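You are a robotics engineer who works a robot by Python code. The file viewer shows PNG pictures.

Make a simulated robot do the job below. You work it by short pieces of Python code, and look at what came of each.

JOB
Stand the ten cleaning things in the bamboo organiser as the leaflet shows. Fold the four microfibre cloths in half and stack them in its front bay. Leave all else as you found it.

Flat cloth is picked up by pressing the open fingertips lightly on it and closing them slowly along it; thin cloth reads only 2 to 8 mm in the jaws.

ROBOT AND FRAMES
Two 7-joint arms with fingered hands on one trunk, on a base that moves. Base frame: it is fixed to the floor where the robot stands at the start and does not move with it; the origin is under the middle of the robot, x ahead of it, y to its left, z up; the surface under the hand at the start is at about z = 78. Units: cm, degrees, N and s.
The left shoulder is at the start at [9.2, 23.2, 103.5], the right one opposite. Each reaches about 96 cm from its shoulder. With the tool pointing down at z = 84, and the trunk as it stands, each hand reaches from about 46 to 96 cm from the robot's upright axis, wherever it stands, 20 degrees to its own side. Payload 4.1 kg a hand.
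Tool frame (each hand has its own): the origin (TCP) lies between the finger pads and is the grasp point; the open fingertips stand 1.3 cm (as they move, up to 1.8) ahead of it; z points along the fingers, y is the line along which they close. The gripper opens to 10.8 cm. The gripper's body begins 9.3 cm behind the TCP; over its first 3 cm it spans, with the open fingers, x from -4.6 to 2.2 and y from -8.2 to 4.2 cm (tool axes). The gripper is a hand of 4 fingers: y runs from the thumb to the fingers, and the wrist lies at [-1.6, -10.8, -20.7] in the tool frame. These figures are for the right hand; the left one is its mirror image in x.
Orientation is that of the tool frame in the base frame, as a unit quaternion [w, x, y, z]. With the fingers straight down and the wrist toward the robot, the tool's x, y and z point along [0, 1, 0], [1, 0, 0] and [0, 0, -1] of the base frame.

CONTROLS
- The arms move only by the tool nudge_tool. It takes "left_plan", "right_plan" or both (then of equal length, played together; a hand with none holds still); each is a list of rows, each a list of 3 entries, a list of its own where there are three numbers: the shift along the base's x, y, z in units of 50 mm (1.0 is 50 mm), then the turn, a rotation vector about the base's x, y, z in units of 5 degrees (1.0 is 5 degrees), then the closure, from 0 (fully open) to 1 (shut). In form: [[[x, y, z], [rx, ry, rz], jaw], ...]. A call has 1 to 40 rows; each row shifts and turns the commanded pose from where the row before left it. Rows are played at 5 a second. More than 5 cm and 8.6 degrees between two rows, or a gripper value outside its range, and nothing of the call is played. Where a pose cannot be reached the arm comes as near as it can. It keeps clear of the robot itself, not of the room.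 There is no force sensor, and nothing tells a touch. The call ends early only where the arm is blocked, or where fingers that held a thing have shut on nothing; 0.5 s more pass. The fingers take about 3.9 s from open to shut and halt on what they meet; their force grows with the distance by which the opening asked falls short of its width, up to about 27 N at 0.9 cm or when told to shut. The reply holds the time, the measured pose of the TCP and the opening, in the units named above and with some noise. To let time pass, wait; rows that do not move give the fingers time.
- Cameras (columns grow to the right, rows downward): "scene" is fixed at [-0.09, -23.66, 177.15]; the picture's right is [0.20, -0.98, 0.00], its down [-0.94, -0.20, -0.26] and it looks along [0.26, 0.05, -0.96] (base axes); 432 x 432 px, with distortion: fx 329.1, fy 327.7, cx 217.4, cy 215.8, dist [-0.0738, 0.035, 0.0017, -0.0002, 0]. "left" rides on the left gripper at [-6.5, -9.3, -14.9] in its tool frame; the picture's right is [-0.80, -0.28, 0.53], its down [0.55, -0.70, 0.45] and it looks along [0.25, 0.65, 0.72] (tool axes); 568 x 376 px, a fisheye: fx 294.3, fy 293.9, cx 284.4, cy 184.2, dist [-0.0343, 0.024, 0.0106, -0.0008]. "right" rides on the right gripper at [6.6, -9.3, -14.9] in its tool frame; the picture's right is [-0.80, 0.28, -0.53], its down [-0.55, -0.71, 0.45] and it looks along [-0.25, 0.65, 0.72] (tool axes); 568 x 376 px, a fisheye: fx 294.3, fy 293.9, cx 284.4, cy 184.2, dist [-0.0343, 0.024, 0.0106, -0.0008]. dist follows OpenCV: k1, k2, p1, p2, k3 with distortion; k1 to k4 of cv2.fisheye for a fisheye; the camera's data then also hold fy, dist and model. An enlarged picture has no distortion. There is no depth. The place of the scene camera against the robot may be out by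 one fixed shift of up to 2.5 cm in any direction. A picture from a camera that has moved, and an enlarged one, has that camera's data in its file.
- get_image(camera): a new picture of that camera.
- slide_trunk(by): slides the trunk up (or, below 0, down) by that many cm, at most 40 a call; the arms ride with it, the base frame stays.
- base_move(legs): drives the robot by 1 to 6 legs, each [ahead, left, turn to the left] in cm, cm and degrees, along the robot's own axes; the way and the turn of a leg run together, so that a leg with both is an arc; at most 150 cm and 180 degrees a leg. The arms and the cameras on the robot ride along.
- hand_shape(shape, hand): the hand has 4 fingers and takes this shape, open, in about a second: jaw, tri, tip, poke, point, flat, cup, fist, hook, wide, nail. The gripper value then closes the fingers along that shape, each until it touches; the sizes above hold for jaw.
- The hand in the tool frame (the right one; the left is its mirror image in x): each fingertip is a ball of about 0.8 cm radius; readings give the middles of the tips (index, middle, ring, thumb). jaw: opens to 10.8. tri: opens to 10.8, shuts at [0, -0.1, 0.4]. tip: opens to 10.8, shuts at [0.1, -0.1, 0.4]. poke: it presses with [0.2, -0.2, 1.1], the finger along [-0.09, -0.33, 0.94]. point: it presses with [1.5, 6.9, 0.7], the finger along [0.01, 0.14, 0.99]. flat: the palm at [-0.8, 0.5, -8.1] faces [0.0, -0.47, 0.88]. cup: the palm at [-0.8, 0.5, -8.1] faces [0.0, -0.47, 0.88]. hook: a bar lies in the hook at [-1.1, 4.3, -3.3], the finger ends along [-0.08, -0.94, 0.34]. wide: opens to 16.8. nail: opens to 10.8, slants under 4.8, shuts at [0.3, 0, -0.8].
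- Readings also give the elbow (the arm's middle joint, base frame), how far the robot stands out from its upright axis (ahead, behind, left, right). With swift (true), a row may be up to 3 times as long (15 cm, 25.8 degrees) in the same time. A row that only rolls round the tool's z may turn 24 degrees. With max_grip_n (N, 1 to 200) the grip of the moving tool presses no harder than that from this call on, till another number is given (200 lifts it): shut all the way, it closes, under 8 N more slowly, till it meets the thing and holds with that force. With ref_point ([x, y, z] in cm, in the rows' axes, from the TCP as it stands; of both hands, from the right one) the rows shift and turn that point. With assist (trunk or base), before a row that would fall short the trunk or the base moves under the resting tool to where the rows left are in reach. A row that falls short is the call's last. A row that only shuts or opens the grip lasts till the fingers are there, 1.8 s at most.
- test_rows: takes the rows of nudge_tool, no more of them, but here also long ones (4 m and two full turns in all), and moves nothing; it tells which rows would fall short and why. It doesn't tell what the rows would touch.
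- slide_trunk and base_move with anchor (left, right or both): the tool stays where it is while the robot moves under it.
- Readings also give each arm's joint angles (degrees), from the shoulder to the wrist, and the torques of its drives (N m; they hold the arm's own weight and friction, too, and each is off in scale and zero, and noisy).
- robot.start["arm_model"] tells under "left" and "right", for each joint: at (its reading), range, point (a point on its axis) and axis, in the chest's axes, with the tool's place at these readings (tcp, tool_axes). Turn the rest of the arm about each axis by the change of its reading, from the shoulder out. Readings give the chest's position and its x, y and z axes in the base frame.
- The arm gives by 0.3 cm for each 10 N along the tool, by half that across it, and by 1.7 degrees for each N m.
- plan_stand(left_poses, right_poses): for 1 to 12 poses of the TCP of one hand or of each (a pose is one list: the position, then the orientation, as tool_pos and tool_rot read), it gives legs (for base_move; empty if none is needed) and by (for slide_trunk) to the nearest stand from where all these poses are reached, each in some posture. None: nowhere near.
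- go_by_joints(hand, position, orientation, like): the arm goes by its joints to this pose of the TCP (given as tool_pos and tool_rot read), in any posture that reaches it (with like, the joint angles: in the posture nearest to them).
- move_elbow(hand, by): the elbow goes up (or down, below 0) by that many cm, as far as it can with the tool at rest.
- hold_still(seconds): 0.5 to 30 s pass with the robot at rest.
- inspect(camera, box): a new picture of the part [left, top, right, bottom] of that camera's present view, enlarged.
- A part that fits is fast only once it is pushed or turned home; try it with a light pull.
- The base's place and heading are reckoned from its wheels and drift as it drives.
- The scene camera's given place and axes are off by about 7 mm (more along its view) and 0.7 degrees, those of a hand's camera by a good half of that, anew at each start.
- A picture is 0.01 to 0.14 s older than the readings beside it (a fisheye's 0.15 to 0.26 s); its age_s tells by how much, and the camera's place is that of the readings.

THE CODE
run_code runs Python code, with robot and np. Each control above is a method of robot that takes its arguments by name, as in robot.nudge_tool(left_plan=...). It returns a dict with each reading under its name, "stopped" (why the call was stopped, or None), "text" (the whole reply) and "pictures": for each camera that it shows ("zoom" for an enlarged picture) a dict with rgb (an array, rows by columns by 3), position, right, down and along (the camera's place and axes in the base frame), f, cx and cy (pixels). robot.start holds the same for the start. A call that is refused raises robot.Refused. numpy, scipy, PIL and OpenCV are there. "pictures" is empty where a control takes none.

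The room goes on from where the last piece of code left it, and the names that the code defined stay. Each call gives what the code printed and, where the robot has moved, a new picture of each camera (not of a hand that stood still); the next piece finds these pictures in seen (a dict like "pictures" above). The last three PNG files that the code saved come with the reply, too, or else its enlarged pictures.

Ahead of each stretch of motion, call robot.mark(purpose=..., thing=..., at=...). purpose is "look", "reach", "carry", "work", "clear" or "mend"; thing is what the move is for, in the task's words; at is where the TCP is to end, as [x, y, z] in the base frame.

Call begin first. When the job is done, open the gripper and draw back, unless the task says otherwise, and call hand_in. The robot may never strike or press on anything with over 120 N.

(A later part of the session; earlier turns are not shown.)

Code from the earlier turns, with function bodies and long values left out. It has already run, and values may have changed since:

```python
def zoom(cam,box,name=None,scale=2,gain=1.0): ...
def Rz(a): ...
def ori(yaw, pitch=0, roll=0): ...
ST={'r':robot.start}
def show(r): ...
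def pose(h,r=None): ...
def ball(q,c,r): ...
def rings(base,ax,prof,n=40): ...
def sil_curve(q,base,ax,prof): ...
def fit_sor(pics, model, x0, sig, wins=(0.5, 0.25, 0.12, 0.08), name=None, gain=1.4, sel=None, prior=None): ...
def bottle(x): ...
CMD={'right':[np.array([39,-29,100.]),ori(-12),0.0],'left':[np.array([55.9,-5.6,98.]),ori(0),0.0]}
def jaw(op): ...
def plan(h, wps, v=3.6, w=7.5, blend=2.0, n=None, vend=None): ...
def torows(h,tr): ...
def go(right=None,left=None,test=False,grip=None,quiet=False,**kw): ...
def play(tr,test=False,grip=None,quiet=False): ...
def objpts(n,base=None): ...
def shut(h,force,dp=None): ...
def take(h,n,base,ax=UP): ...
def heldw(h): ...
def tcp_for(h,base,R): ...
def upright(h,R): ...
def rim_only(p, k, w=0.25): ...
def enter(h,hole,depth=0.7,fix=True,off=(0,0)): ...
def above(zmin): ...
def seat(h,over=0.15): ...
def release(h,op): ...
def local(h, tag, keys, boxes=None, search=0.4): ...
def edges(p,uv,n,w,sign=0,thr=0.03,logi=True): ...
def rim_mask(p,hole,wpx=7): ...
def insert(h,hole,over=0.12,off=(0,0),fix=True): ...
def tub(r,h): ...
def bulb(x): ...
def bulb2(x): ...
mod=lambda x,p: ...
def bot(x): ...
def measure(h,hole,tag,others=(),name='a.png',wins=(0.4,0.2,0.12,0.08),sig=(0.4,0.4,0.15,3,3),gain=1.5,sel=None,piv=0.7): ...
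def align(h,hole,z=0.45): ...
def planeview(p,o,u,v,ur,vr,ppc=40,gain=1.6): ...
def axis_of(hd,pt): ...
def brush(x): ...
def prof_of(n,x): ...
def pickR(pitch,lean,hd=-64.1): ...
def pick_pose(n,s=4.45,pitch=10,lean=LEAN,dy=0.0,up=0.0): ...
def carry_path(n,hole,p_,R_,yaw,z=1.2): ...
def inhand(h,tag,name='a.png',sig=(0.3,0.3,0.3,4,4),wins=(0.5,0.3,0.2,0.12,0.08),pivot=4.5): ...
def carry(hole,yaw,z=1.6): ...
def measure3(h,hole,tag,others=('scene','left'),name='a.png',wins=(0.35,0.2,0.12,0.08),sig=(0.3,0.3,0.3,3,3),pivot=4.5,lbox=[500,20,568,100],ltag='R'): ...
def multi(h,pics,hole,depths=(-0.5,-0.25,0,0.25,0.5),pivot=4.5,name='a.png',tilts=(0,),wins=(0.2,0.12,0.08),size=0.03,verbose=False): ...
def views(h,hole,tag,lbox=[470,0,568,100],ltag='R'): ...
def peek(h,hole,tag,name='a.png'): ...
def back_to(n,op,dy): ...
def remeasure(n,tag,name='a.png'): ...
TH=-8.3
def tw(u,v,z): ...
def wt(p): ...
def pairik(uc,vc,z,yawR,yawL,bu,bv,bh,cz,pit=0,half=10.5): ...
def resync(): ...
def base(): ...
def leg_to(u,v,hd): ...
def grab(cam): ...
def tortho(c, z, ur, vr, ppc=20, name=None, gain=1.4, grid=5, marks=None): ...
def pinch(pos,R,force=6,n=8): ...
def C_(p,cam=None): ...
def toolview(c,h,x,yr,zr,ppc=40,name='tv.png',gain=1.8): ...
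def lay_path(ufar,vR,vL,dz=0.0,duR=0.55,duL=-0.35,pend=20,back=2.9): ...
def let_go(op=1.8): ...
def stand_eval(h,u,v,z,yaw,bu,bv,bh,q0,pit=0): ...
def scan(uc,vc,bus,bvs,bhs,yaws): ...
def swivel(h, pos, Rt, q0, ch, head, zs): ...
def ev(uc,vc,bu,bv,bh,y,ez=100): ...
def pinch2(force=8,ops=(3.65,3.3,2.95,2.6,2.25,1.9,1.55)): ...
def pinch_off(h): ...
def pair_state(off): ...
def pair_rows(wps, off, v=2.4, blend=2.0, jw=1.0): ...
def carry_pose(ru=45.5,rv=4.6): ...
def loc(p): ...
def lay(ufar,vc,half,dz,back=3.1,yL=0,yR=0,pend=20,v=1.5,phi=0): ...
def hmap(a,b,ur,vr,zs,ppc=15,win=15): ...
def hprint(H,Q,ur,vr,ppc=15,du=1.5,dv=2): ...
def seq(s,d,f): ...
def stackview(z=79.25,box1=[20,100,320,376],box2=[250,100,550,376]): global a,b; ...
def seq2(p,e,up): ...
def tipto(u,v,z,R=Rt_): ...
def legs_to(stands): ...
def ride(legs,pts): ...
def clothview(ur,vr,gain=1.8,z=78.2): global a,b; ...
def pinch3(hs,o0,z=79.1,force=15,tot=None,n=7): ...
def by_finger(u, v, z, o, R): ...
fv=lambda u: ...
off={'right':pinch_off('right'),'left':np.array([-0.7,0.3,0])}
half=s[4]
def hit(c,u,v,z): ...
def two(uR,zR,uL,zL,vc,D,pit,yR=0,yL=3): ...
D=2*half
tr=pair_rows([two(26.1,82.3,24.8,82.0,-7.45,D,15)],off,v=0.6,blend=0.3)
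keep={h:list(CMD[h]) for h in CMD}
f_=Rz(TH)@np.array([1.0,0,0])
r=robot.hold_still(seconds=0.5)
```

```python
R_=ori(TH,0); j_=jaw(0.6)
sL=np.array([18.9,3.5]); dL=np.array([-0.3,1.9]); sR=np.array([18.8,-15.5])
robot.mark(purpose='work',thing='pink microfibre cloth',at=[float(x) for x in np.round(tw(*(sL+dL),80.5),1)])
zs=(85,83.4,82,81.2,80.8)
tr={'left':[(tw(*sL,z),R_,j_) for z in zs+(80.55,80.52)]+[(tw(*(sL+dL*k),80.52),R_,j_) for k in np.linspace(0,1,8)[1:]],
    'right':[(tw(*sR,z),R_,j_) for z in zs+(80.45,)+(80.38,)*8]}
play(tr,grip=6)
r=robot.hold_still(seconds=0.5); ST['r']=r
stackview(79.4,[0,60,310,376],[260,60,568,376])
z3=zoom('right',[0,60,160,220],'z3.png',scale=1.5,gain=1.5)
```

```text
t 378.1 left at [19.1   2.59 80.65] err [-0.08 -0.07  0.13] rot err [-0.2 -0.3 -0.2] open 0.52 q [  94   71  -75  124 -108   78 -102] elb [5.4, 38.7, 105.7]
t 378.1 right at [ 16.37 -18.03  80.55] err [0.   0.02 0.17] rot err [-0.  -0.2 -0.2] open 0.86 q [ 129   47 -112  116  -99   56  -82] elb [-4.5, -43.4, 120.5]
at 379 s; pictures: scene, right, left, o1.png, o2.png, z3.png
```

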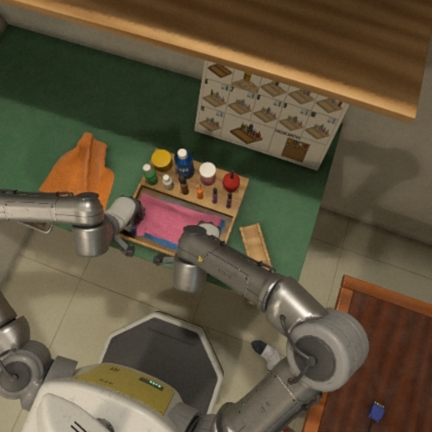

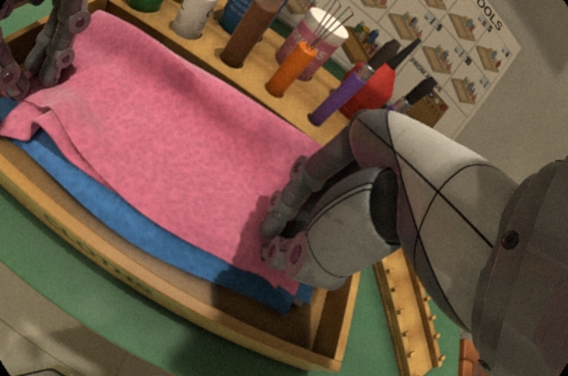

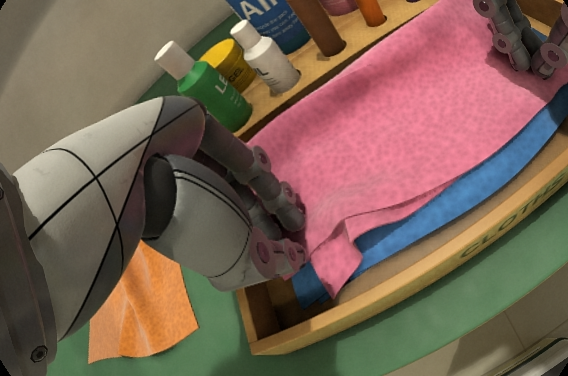

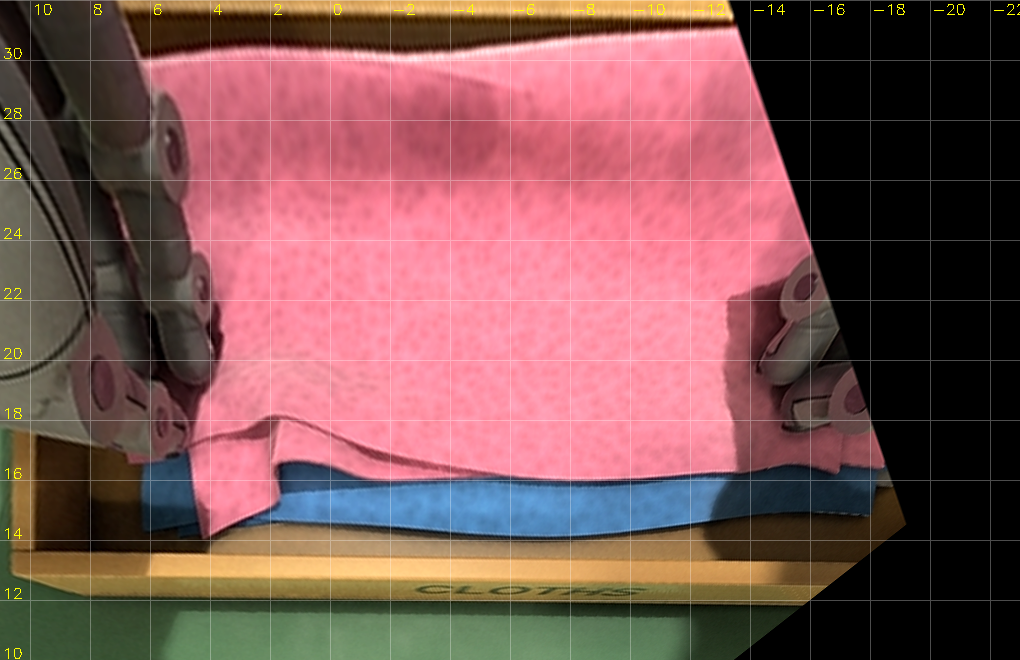

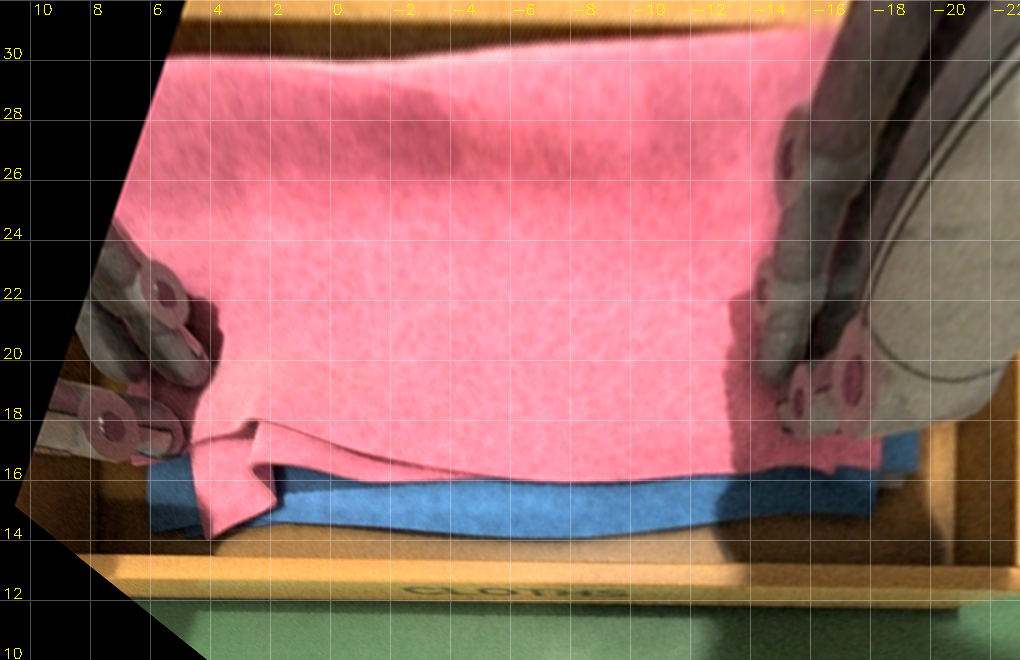

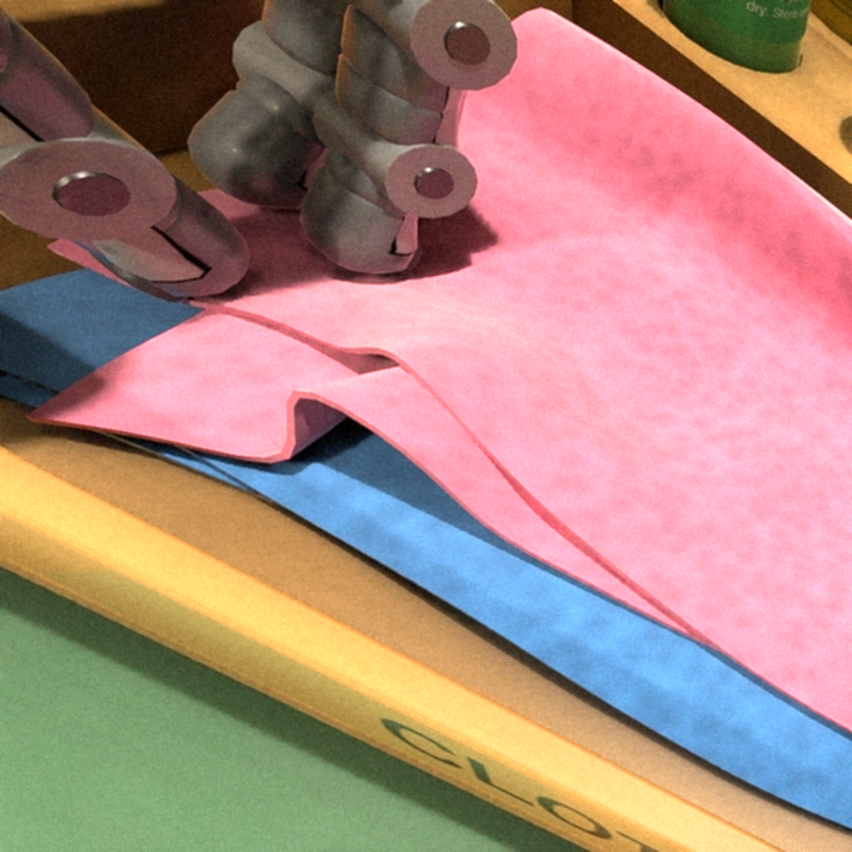

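```python
Rq=ori(TH,-26); T=np.array(ST['r']['left_fingertips']); print(T); tipI=T[0]
print(np.round((T-tipI)@(Rz(-TH)@Rq).T,2))
ti=lambda u,v,z: tw(u,v,z)-Rq@tipI
p,R,_=CMD['left']
robot.mark(purpose='work',thing='pink microfibre cloth',at=[float(x) for x in np.round(ti(15.9,5.3,80.1),1)])
tr=plan('left',[(p+[0,0,1.6],ori(TH,-4),j_),(ti(16.3,3.6,82.6),ori(TH,-22),j_),(ti(15.8,3.45,81.2),Rq,j_)],v=1.0,w=5,blend=0.6)
tr+=[(ti(15.8,3.45,z),Rq,j_) for z in (80.6,80.25,80.05,80.05)]
play({'left':tr})
r=robot.hold_still(seconds=0.5); ST['r']=r
P,R=pose('left'); print([np.round(wt(P+R@np.array(t)),2) for t in r['left_fingertips']])
z3=zoom('right',[0,70,130,200],'z3.png',scale=1.5,gain=1.5)
```

```text
[[-1.05  0.97  0.37]
 [ 0.94  1.08  0.43]
 [ 2.75 -0.73 -6.09]
 [-0.03 -1.24  0.32]]
[[ 0.    0.    0.  ]
 [ 0.07  1.99 -0.1 ]
 [ 1.3   3.8   6.55]
 [-1.96  1.02  1.01]]
t 381.6 left at [15.54  2.32 80.85] err [-0.04  0.05  0.04] rot err [ 0.2 -0.1 -0.2] open 0.58 q [  94   66  -76  110  -84   85 -116] elb [7.4, 36.3, 105.0]
[array([15.65,  3.62, 79.96]), array([15.73,  5.51, 80.07]), array([17.05,  7.26, 86.66]), array([13.97,  4.48, 81.11])]
at 382 s; pictures: scene, left, z3.png
```

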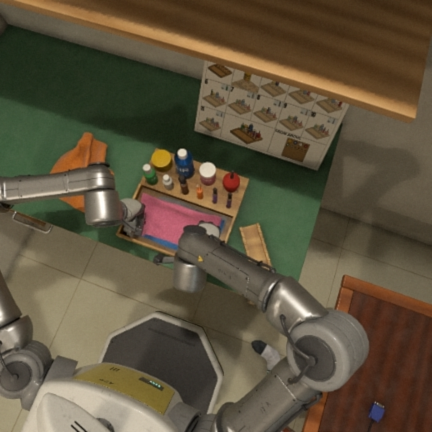

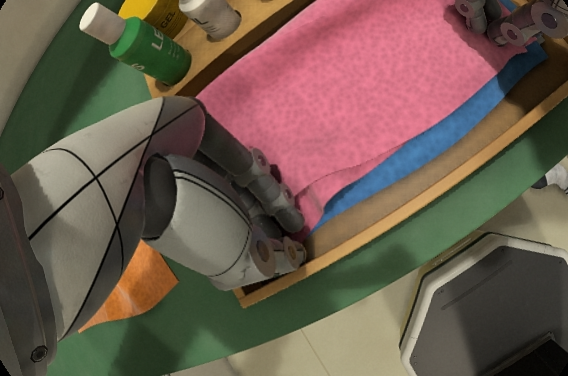

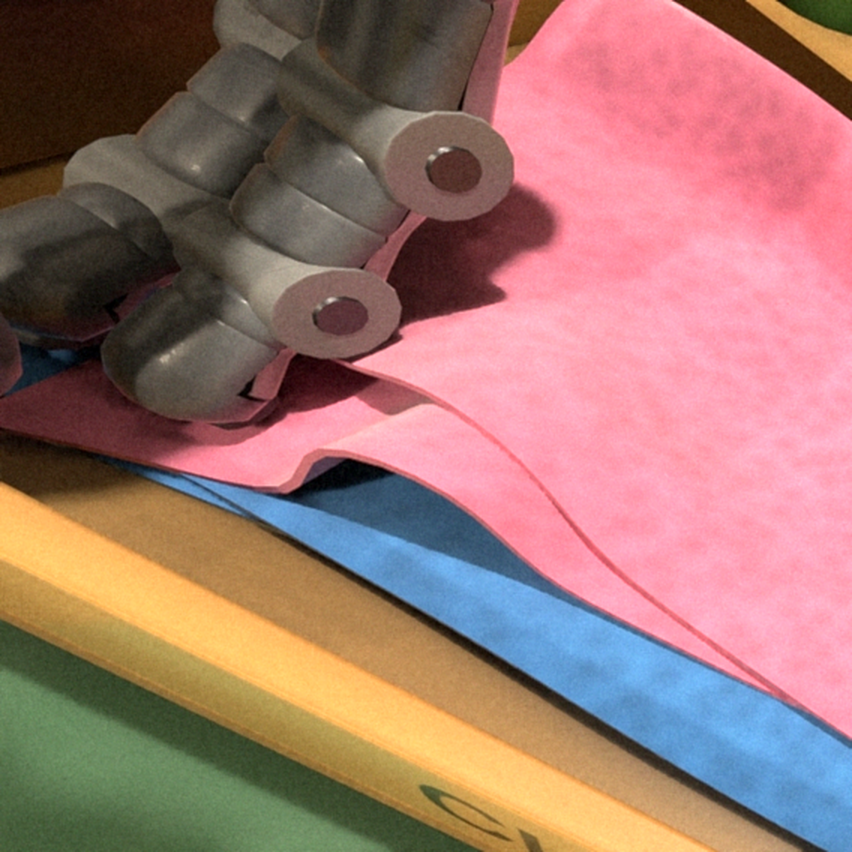

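```python
tr=[(ti(15.8+0.4*k,3.45+1.6*k,79.93),Rq,j_) for k in (0,0.15,0.35,0.55,0.75,0.92,1,1)]
play({'left':tr})
r=robot.hold_still(seconds=0.5); ST['r']=r
P,R=pose('left'); print([np.round(wt(P+R@np.array(t)),2) for t in r['left_fingertips']])
z3=zoom('right',[0,60,140,200],'z3.png',scale=1.5,gain=1.5)
```

```text
t 384.1 left at [16.11  3.87 80.74] err [-0.1   0.07  0.05] rot err [ 0.2 -0.1 -0.2] open 0.67 q [  93   68  -76  109  -84   84 -119] elb [6.7, 37.5, 104.7]
[array([16.13,  5.22, 79.94]), array([16.06,  7.1 , 79.97]), array([17.4 ,  8.87, 86.58]), array([14.18,  6.02, 80.99])]
at 385 s; pictures: scene, left, z3.png
```

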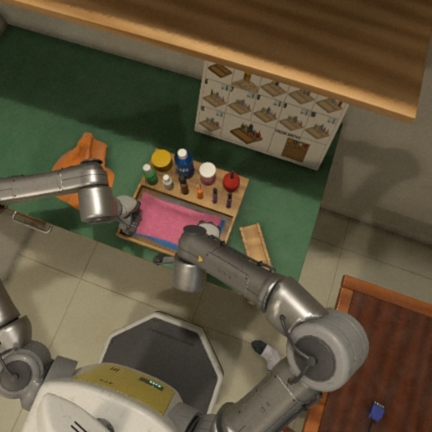

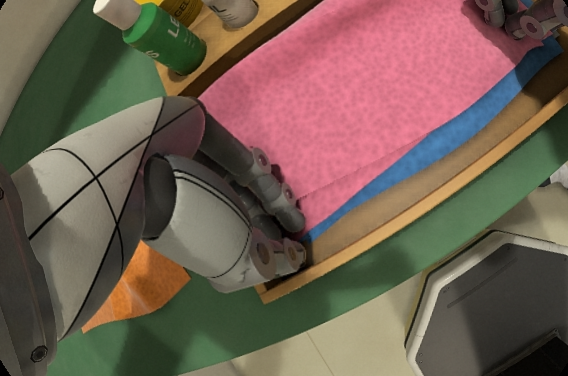

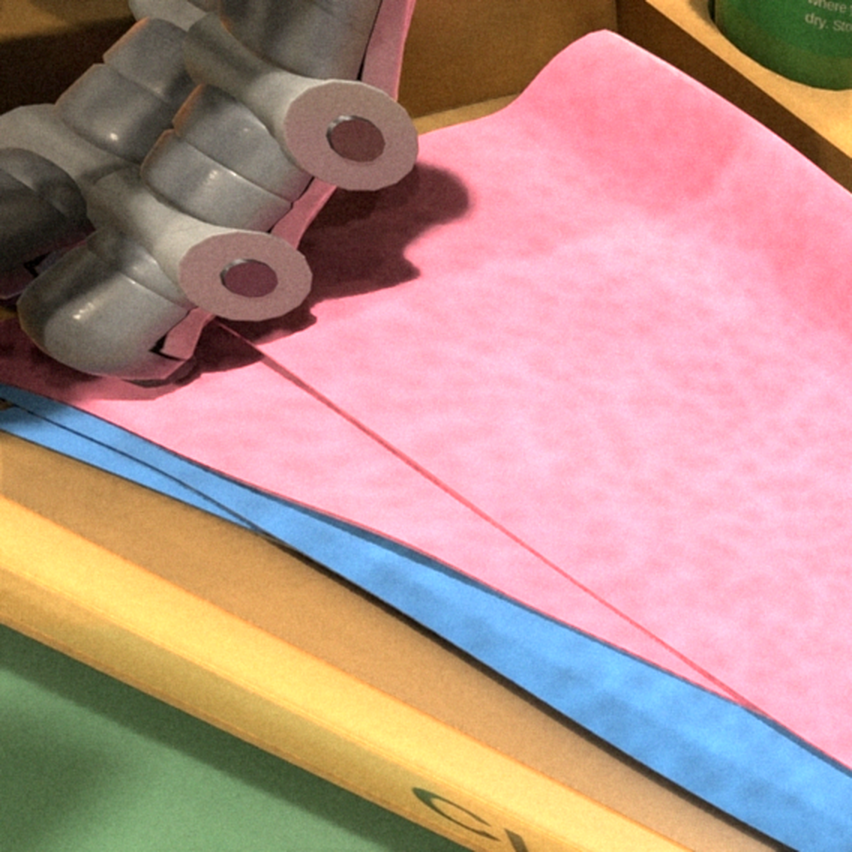

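```python
pL,RL_,_=CMD['left']; pR,RR_,_=CMD['right']
robot.mark(purpose='clear',thing='pink microfibre cloth',at=[float(x) for x in np.round(tw(18,-16,88),1)])
go(left=[(pL+[0,0,2.5],ori(TH,-22),j_),(tw(18,5.5,88),ori(TH,0),jaw(3))],right=[(pR+[0,0,2.5],None,j_),(tw(18,-16,88),ori(TH,0),jaw(3))],v=1.8,blend=1.0)
r=robot.hold_still(seconds=0.5); ST['r']=r
stackview(79.4,[0,60,310,376],[260,60,568,376])
z3=zoom('scene',[30,120,130,220],'z3.png',scale=2,gain=1.3)
```

```text
t 386.8 right at [ 15.49 -18.43  88.01] err [-0.01  0.    0.01] rot err [-0.  -0.2 -0.2] open 3.08 q [ 134   53 -109  114  -89   60  -93] elb [-8.4, -45.8, 122.9]
t 386.8 left at [18.53  2.91 87.98] err [-0.08  0.07 -0.02] rot err [ 0.   0.  -0.1] open 2.88 q [ 101   73  -72  120  -99   82 -108] elb [3.7, 39.0, 109.0]
at 387 s; pictures: scene, right, left, o1.png, o2.png, z3.png
```

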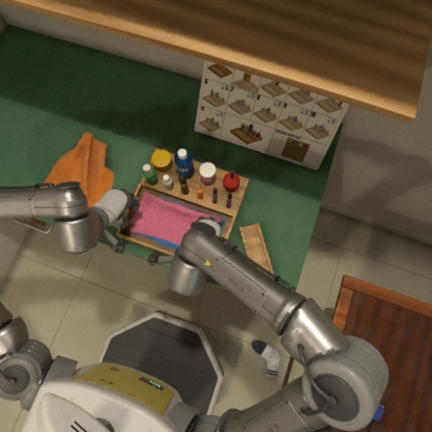

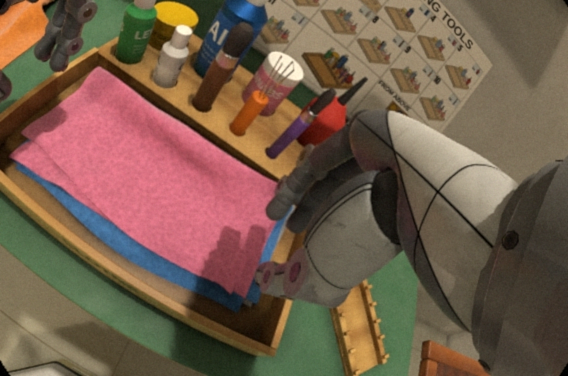

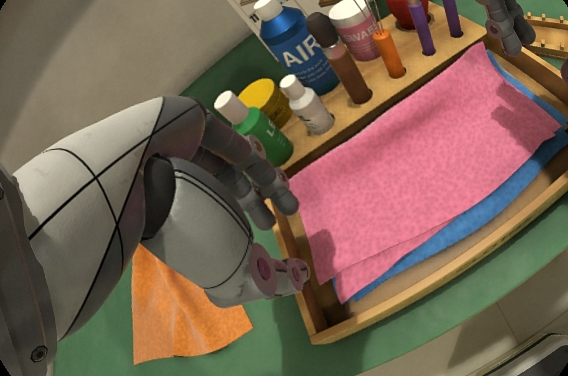

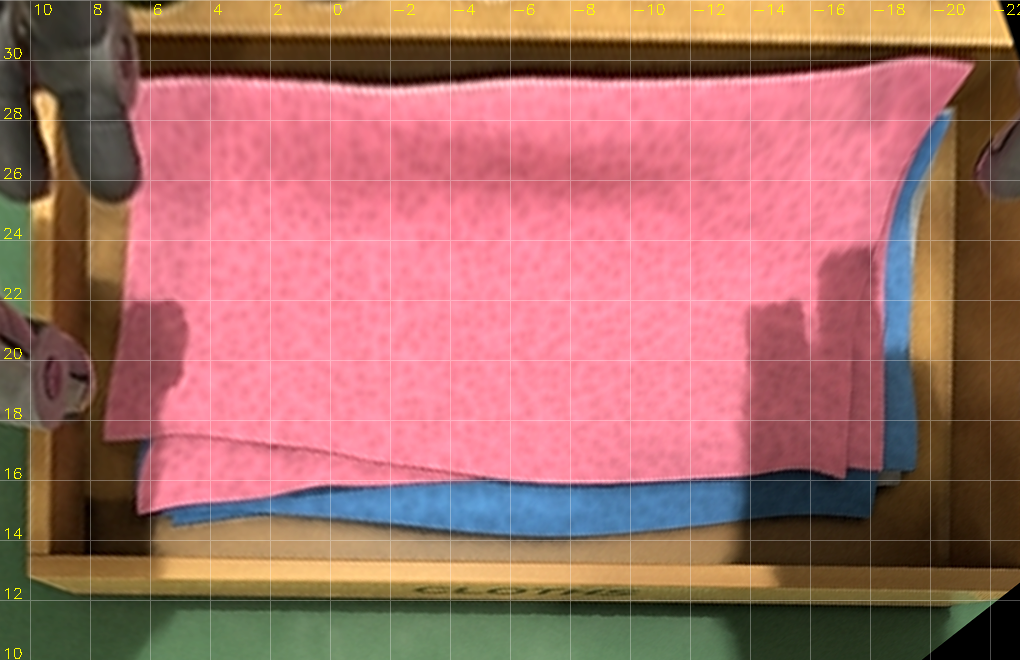

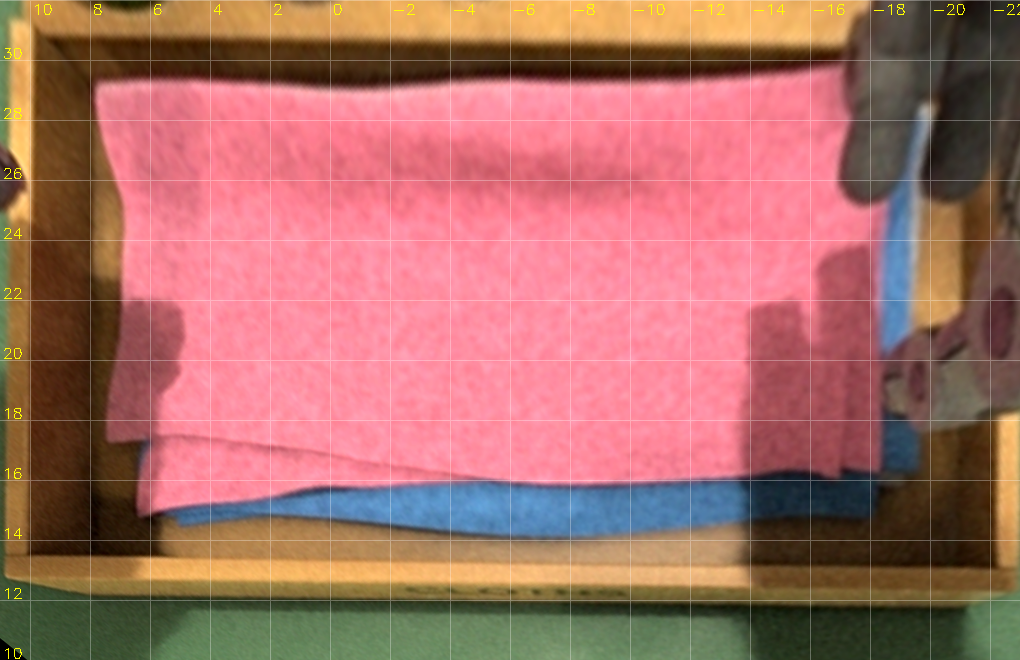

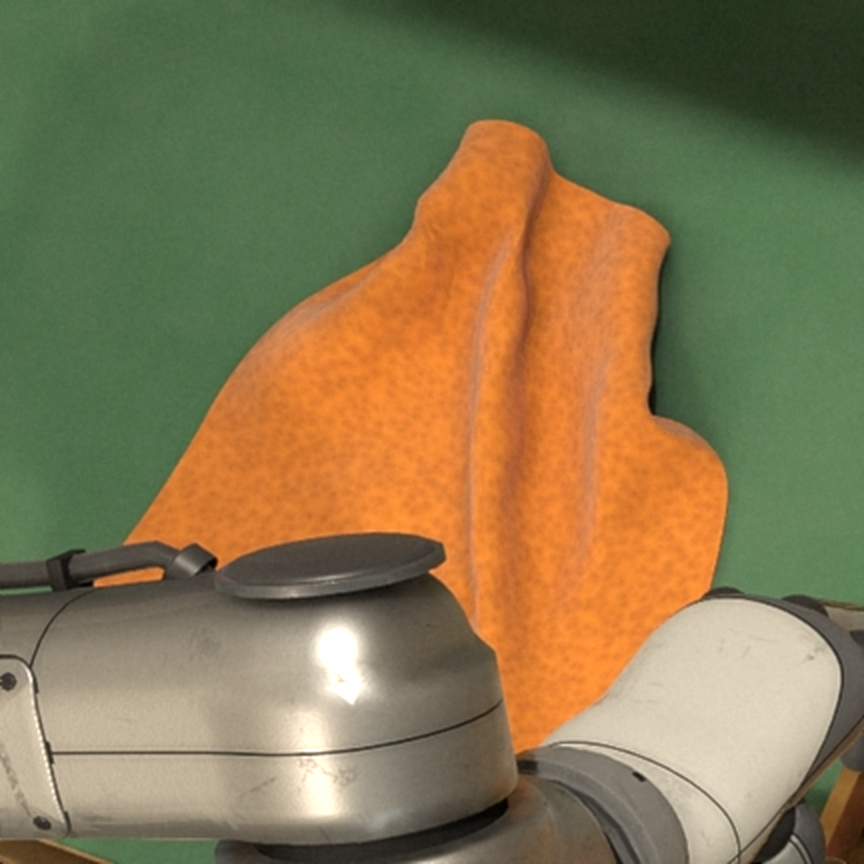

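```python
robot.mark(purpose='reach',thing='orange microfibre cloth',at=[float(x) for x in np.round(tw(17.5,18.5,79.2),1)])
r=robot.base_move(legs=[leg_to(-34.5,22.5,0)]); ST['r']=r
show(r); resync()
print(wt(np.r_[base()[:2],0]),base()[2]-TH,wt(CMD['left'][0]),wt(CMD['right'][0]),wt(np.array(r['left_elbow'])))
z1=zoom('right',[0,60,310,376],None); z2=zoom('left',[260,60,568,376],None); a,b=C_(z1,'right'),C_(z2,'left')
_=tortho(b,78.2,(10,44),(12,46),28,'o1.png',1.1,grid=2); _=tortho(a,78.2,(10,44),(12,46),28,'o2.png',1.2,grid=2)
```

```text
t 389.9 stopped None base [-31.15, 26.44, -8.7] chest [-30.56, 26.53, 92.36]
left [23.44, 34.99, 87.95] [-0.001, 0.759, 0.651, -0.001] open 2.88 tri q [100.9, 73.2, -71.6, 120.5, -98.9, 81.4, -108.2] elbow [8.8, 71.2, 109.01]
right [20.28, 13.7, 88.03] [0.002, 0.76, 0.65, 0.0] open 3.08 tri q [134.0, 52.9, -109.0, 113.8, -89.1, 60.6, -93.0] elbow [-3.8, -13.5, 122.9]
[-34.64  21.67   0.  ] -0.3999999999999986 [18.14 38.01 87.95] [18.09 16.48 88.03] [ -1.57  71.72 109.01]
at 390 s; pictures: scene, right, left, o1.png, o2.png
```

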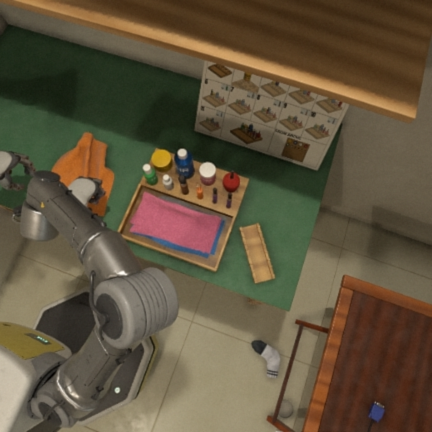

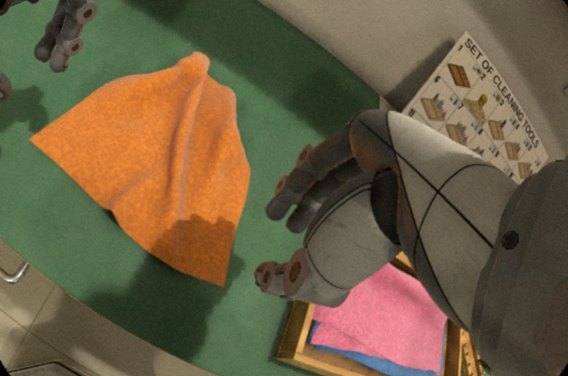

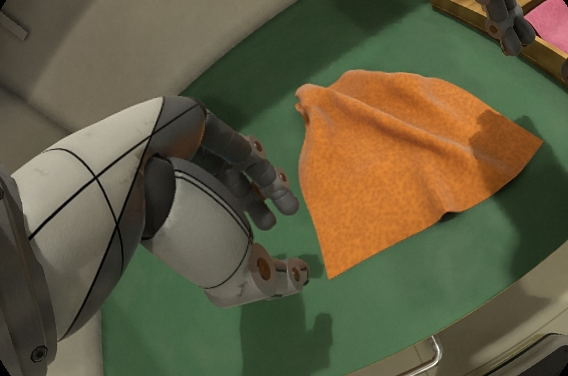

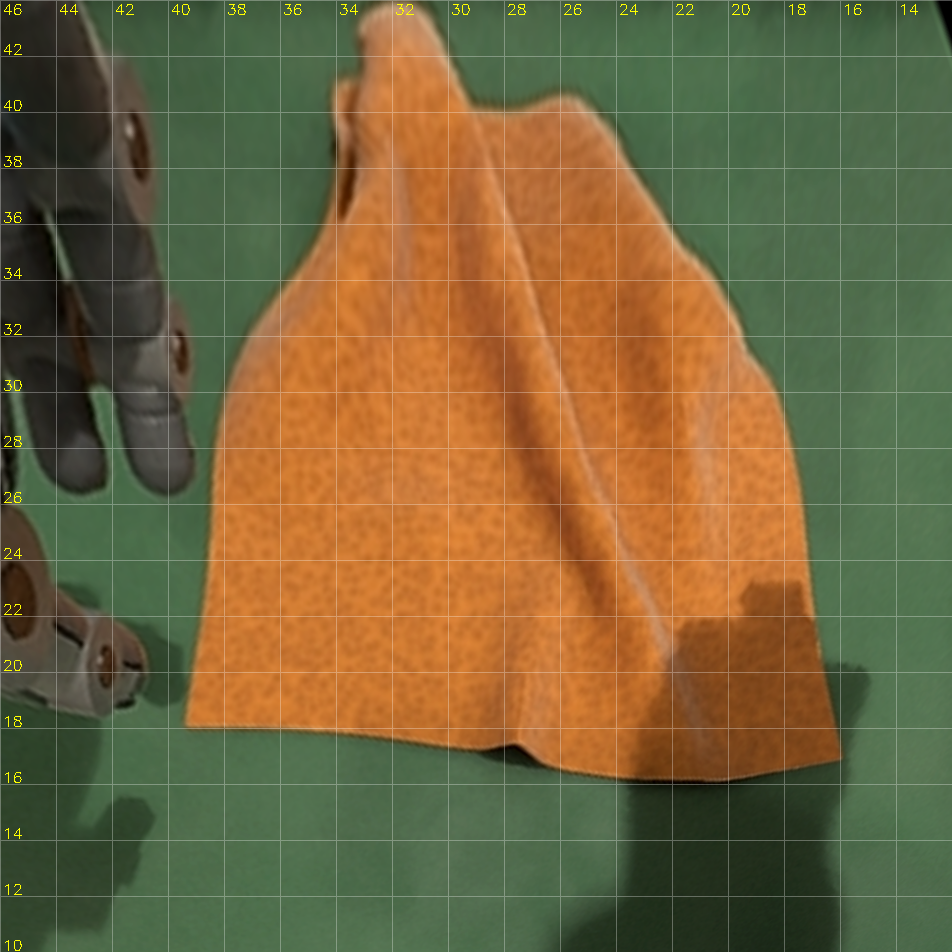

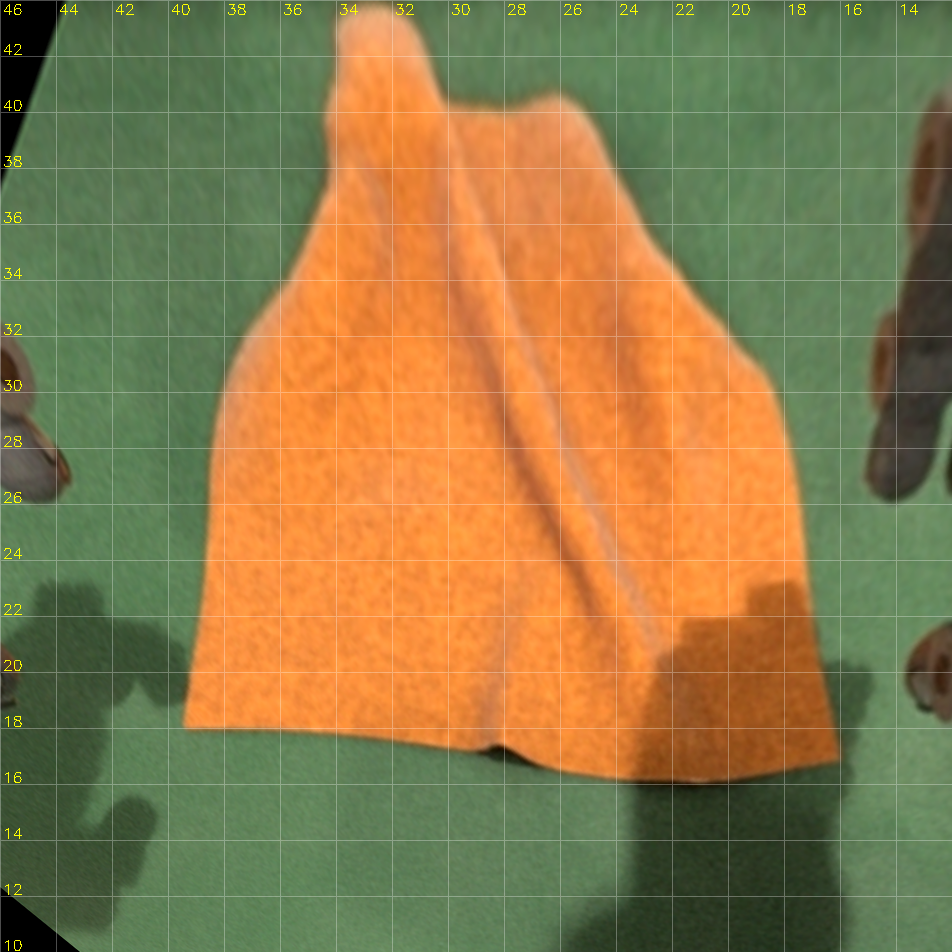

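```python
gR=(17.6,17.9); gL=(19.05,37.65); RR=ori(TH+9,2.3); RL=ori(TH-3,2.3)
robot.mark(purpose='reach',thing='orange microfibre cloth',at=[float(x) for x in np.round(tw(*gR,79.2),1)])
go(right=[(tw(*gR,83),RR,jaw(2.4)),(tw(*gR,80.0),None,None)],left=[(tw(*gL,83),RL,jaw(2.4)),(tw(*gL,80.0),None,None)],v=1.8,blend=1.0,quiet=True)
robot.mark(purpose='work',thing='orange microfibre cloth',at=[float(x) for x in np.round(tw(gR[0]+1,gR[1],79.1),1)])
pinch3(('right','left'),{'right':2.4,'left':2.4},z=79.1,n=3)
r=robot.hold_still(seconds=0.5); ST['r']=r
for h in ('left','right'): print(h,r[h+'_opening'],r[h+'_fingertips'])
z1=zoom('right',[0,40,130,170],'z1.png',scale=1.5,gain=1.5)
z2=zoom('left',[438,20,568,150],'z2.png',scale=1.5,gain=1.4)
```

```text
t 391.6 right at [20.   15.07 79.98] err [ 0.   -0.1  -0.02] rot err [ 0.1 -0.  -0.1] open 2.36 q [ 127   49 -110  120 -105   53  -84] elb [-0.0, -12.4, 119.9]
t 391.6 left at [24.26 34.46 79.96] err [-0.03 -0.05 -0.04] rot err [ 0.1  0.  -0.1] open 2.57 q [  93   71  -74  125 -111   76 -103] elb [10.5, 71.1, 105.2]
t 394.0 right at [21.07 15.14 79.38] err [ 0.07 -0.04  0.28] rot err [ 0.2 -0.3 -0. ] open 0.0 q [ 126   48 -110  118 -106   53  -85] elb [0.7, -12.2, 119.3]
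t 394.0 left at [25.27 34.3  79.24] err [ 0.   -0.01  0.14] rot err [ 0.1 -0.1 -0.1] open 0.68 q [  92   70  -75  124 -113   75 -104] elb [10.9, 70.9, 104.7]
right 0.0 [[1.0, 0.72, 0.41], [-0.89, 0.54, 0.51], [-2.7, -0.81, -5.84], [0.17, -0.55, 0.22]]
left 0.68 [[-0.9, 0.83, 0.35], [0.98, 0.49, 0.05], [2.73, -0.41, -7.13], [-0.34, -0.13, -0.1]]
left 0.54 [[-0.9, 0.83, 0.35], [1.11, 0.35, -0.02], [2.73, -0.41, -7.13], [-0.26, -0.08, -0.01]]
right 0.0 [[1.05, 0.41, 0.57], [-1.16, -0.18, 0.26], [-2.67, -0.83, -6.24], [0.21, -0.3, 0.31]]
at 395 s; pictures: scene, right, left, z1.png, z2.png
```

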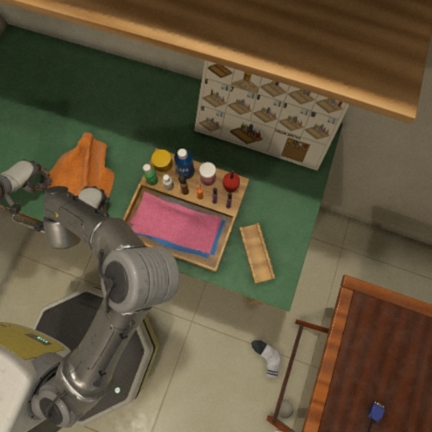

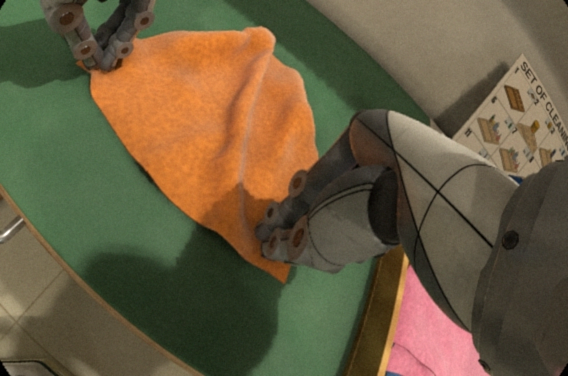

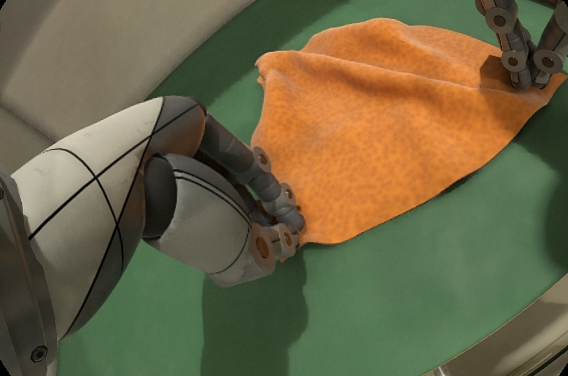

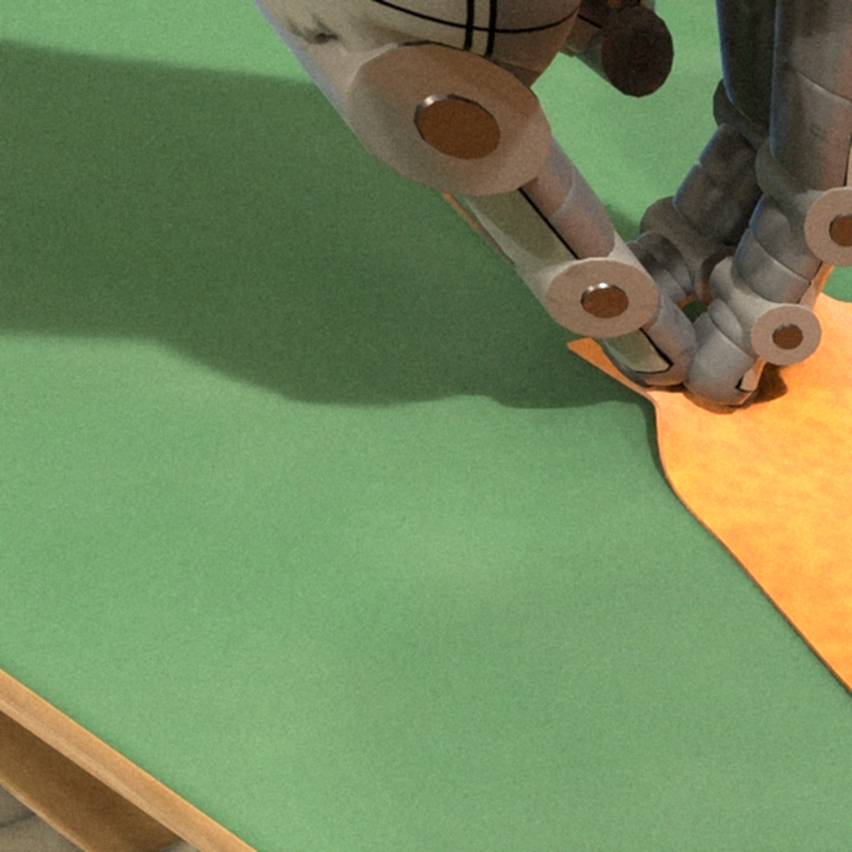

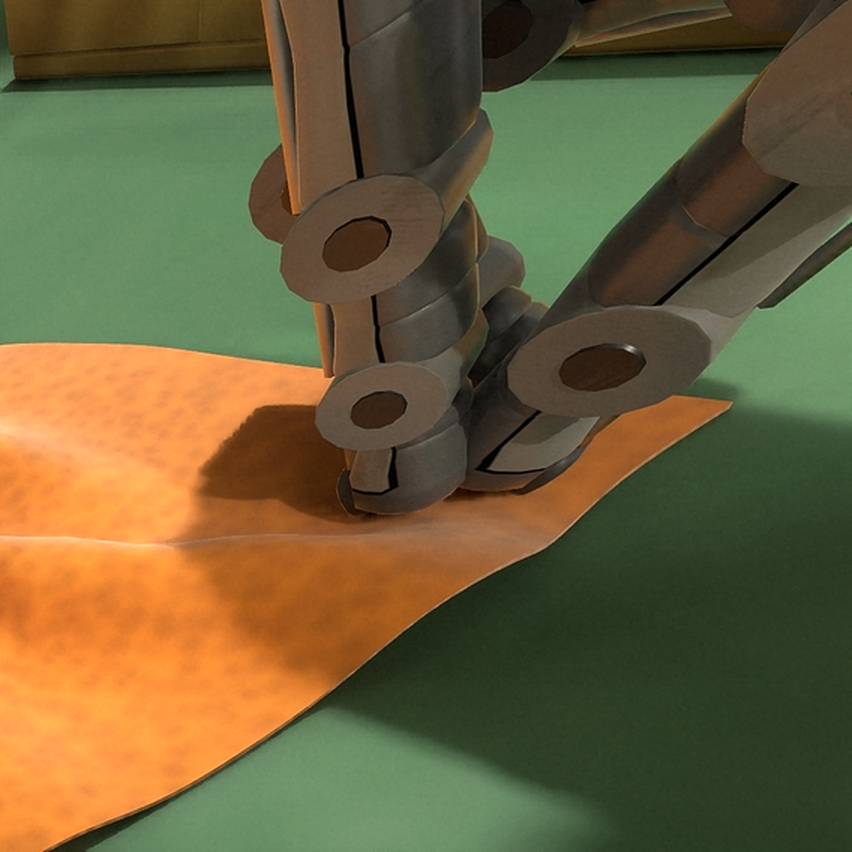

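```python
robot.mark(purpose='mend',thing='orange microfibre cloth',at=[float(x) for x in np.round(tw(gR[0]+1,gR[1],79.1),1)])
p,R,_=CMD['right']; RR=ori(TH+9,5.5)
play({'right':[(p+[0,0,0.8],R,1.0),(p+[0,0,1.4],ori(TH+9,4),jaw(1.5)),(tw(17.9,18.0,81.0),RR,jaw(2.4)),(tw(17.5,18.0,81.0),RR,jaw(2.4))]})
r=robot.hold_still(seconds=0.5); ST['r']=r
print(r['right_fingertips'],r['left_opening'])
z2=zoom('left',[438,20,568,150],'z2.png',scale=1.5,gain=1.4)
z1=zoom('right',[190,170,340,320],None); a,b=C_(z1,'right'),C_(z2,'left')
_=tortho(b,78.2,(12,24),(13,25),70,'o1.png',1.6,grid=1); _=tortho(a,78.2,(12,24),(13,25),70,'o2.png',1.6,grid=1)
```

```text
t 396.0 right at [19.91 15.22 81.06] err [-0.01 -0.07  0.06] rot err [0.2 0.1 0. ] open 2.23 q [ 128   49 -109  122 -108   55  -81] elb [-0.5, -12.4, 120.4]
[[0.89, 1.87, 0.37], [-1.0, 1.85, 0.43], [-2.65, -0.78, -6.05], [-0.07, -2.06, 0.28]] 0.31
at 396 s; pictures: scene, right, z2.png, o1.png, o2.png
```

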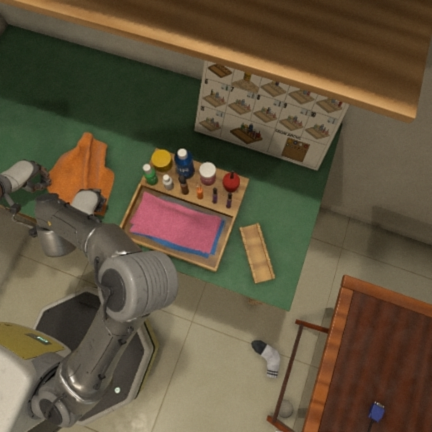

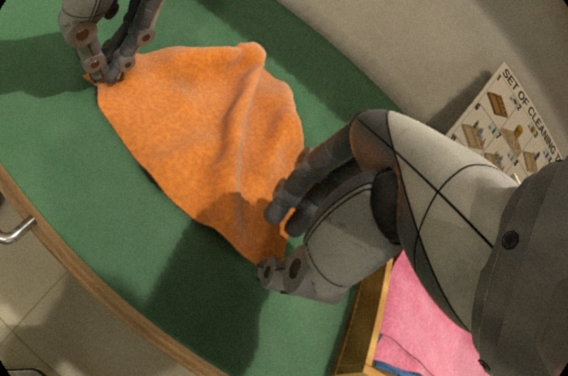

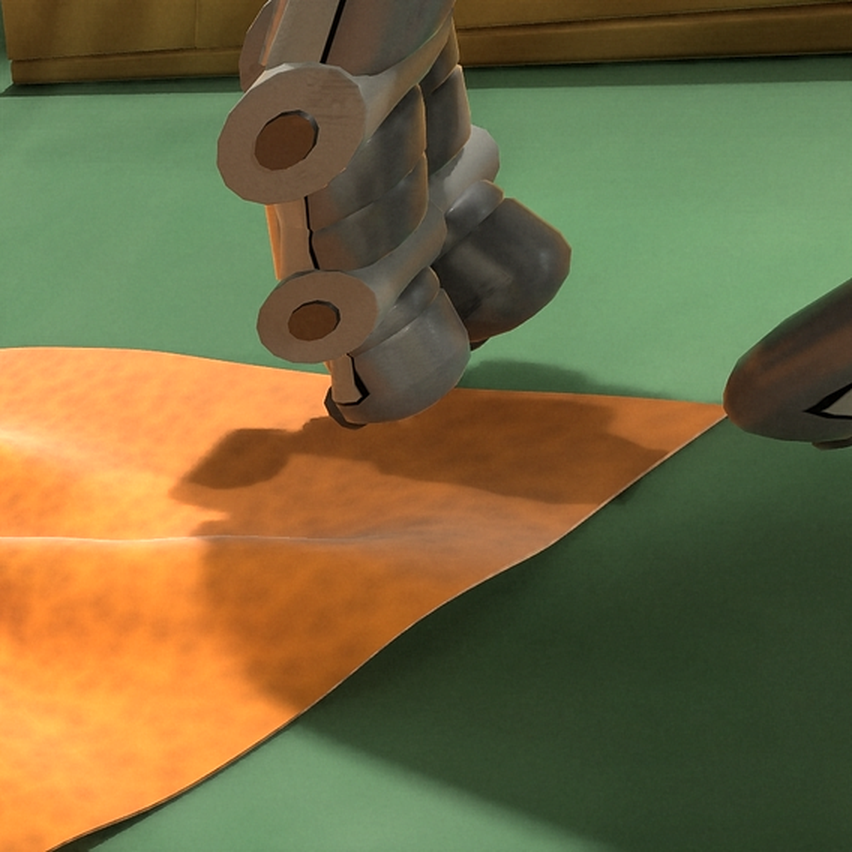

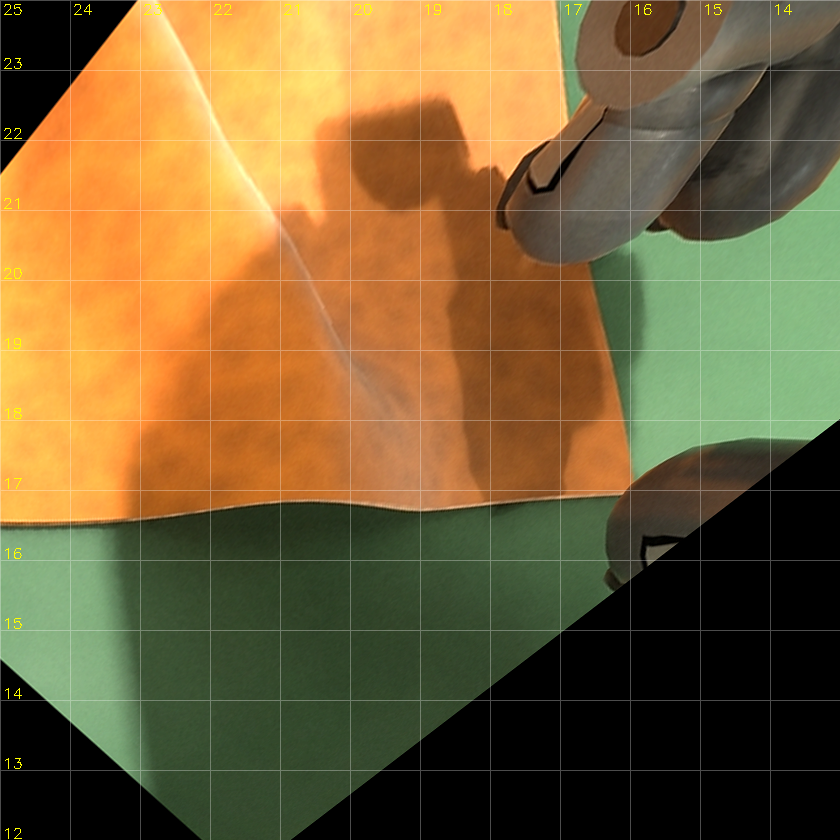

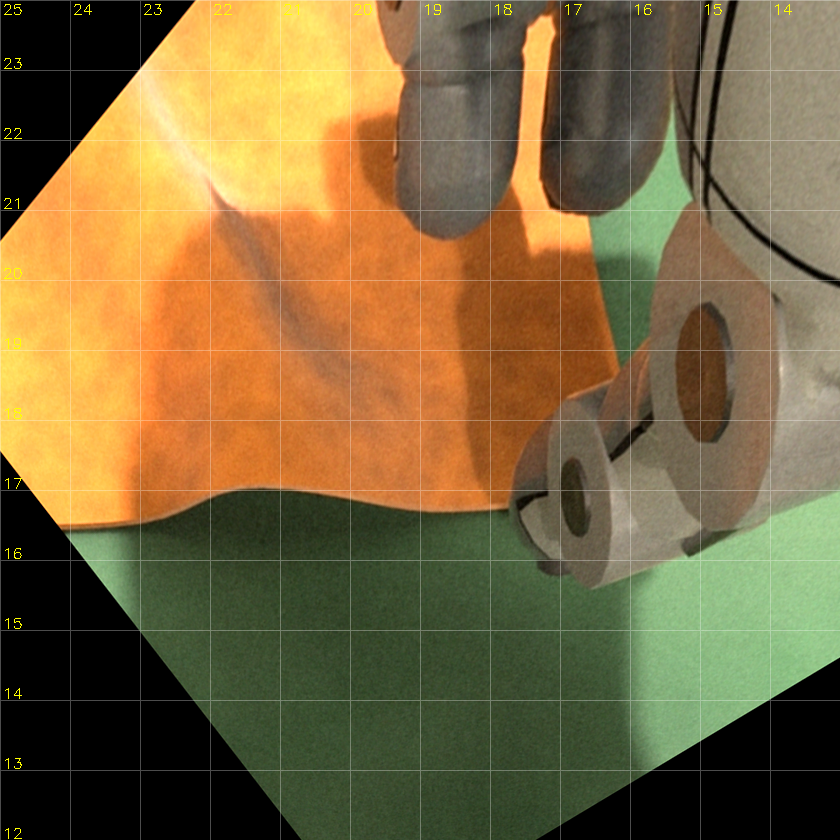

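```python
RR=ori(TH+9,4.8)
play({'right':[(tw(17.75,18.05,80.3),RR,jaw(2.4))]},quiet=True)
pinch3(('right',),{'right':2.4},z=79.15,n=3)
r=robot.hold_still(seconds=0.5); ST['r']=r
for h in ('left','right'): print(h,r[h+'_opening'],r[h+'_fingertips'])
z2=zoom('left',[438,20,568,150],'z2.png',scale=1.5,gain=1.4)
```

```text
t 397.2 right at [20.15 15.23 80.3 ] err [-0.02 -0.07  0.  ] rot err [-0.  -0.1  0. ] open 2.47 q [ 128   48 -110  121 -109   54  -81] elb [-0.1, -12.0, 120.2]
t 399.7 right at [21.12 15.23 79.46] err [-0.05 -0.08  0.31] rot err [ 0.1 -0.2  0.1] open 0.0 q [ 127   47 -110  120 -110   54  -81] elb [0.7, -11.9, 119.5]
right 0.0 [[0.93, 0.6, 0.48], [-0.88, 0.35, 0.47], [-2.71, -0.68, -5.91], [0.23, -0.48, 0.36]]
left 0.23 [[-0.88, 0.72, 0.42], [1.01, 0.29, 0.11], [2.73, -0.41, -7.13], [-0.27, -0.12, -0.03]]
right 0.0 [[1.01, 0.37, 0.46], [-0.81, -0.01, 0.24], [-2.75, -0.67, -6.4], [0.17, -0.42, 0.46]]
at 401 s; pictures: scene, right, z2.png
```

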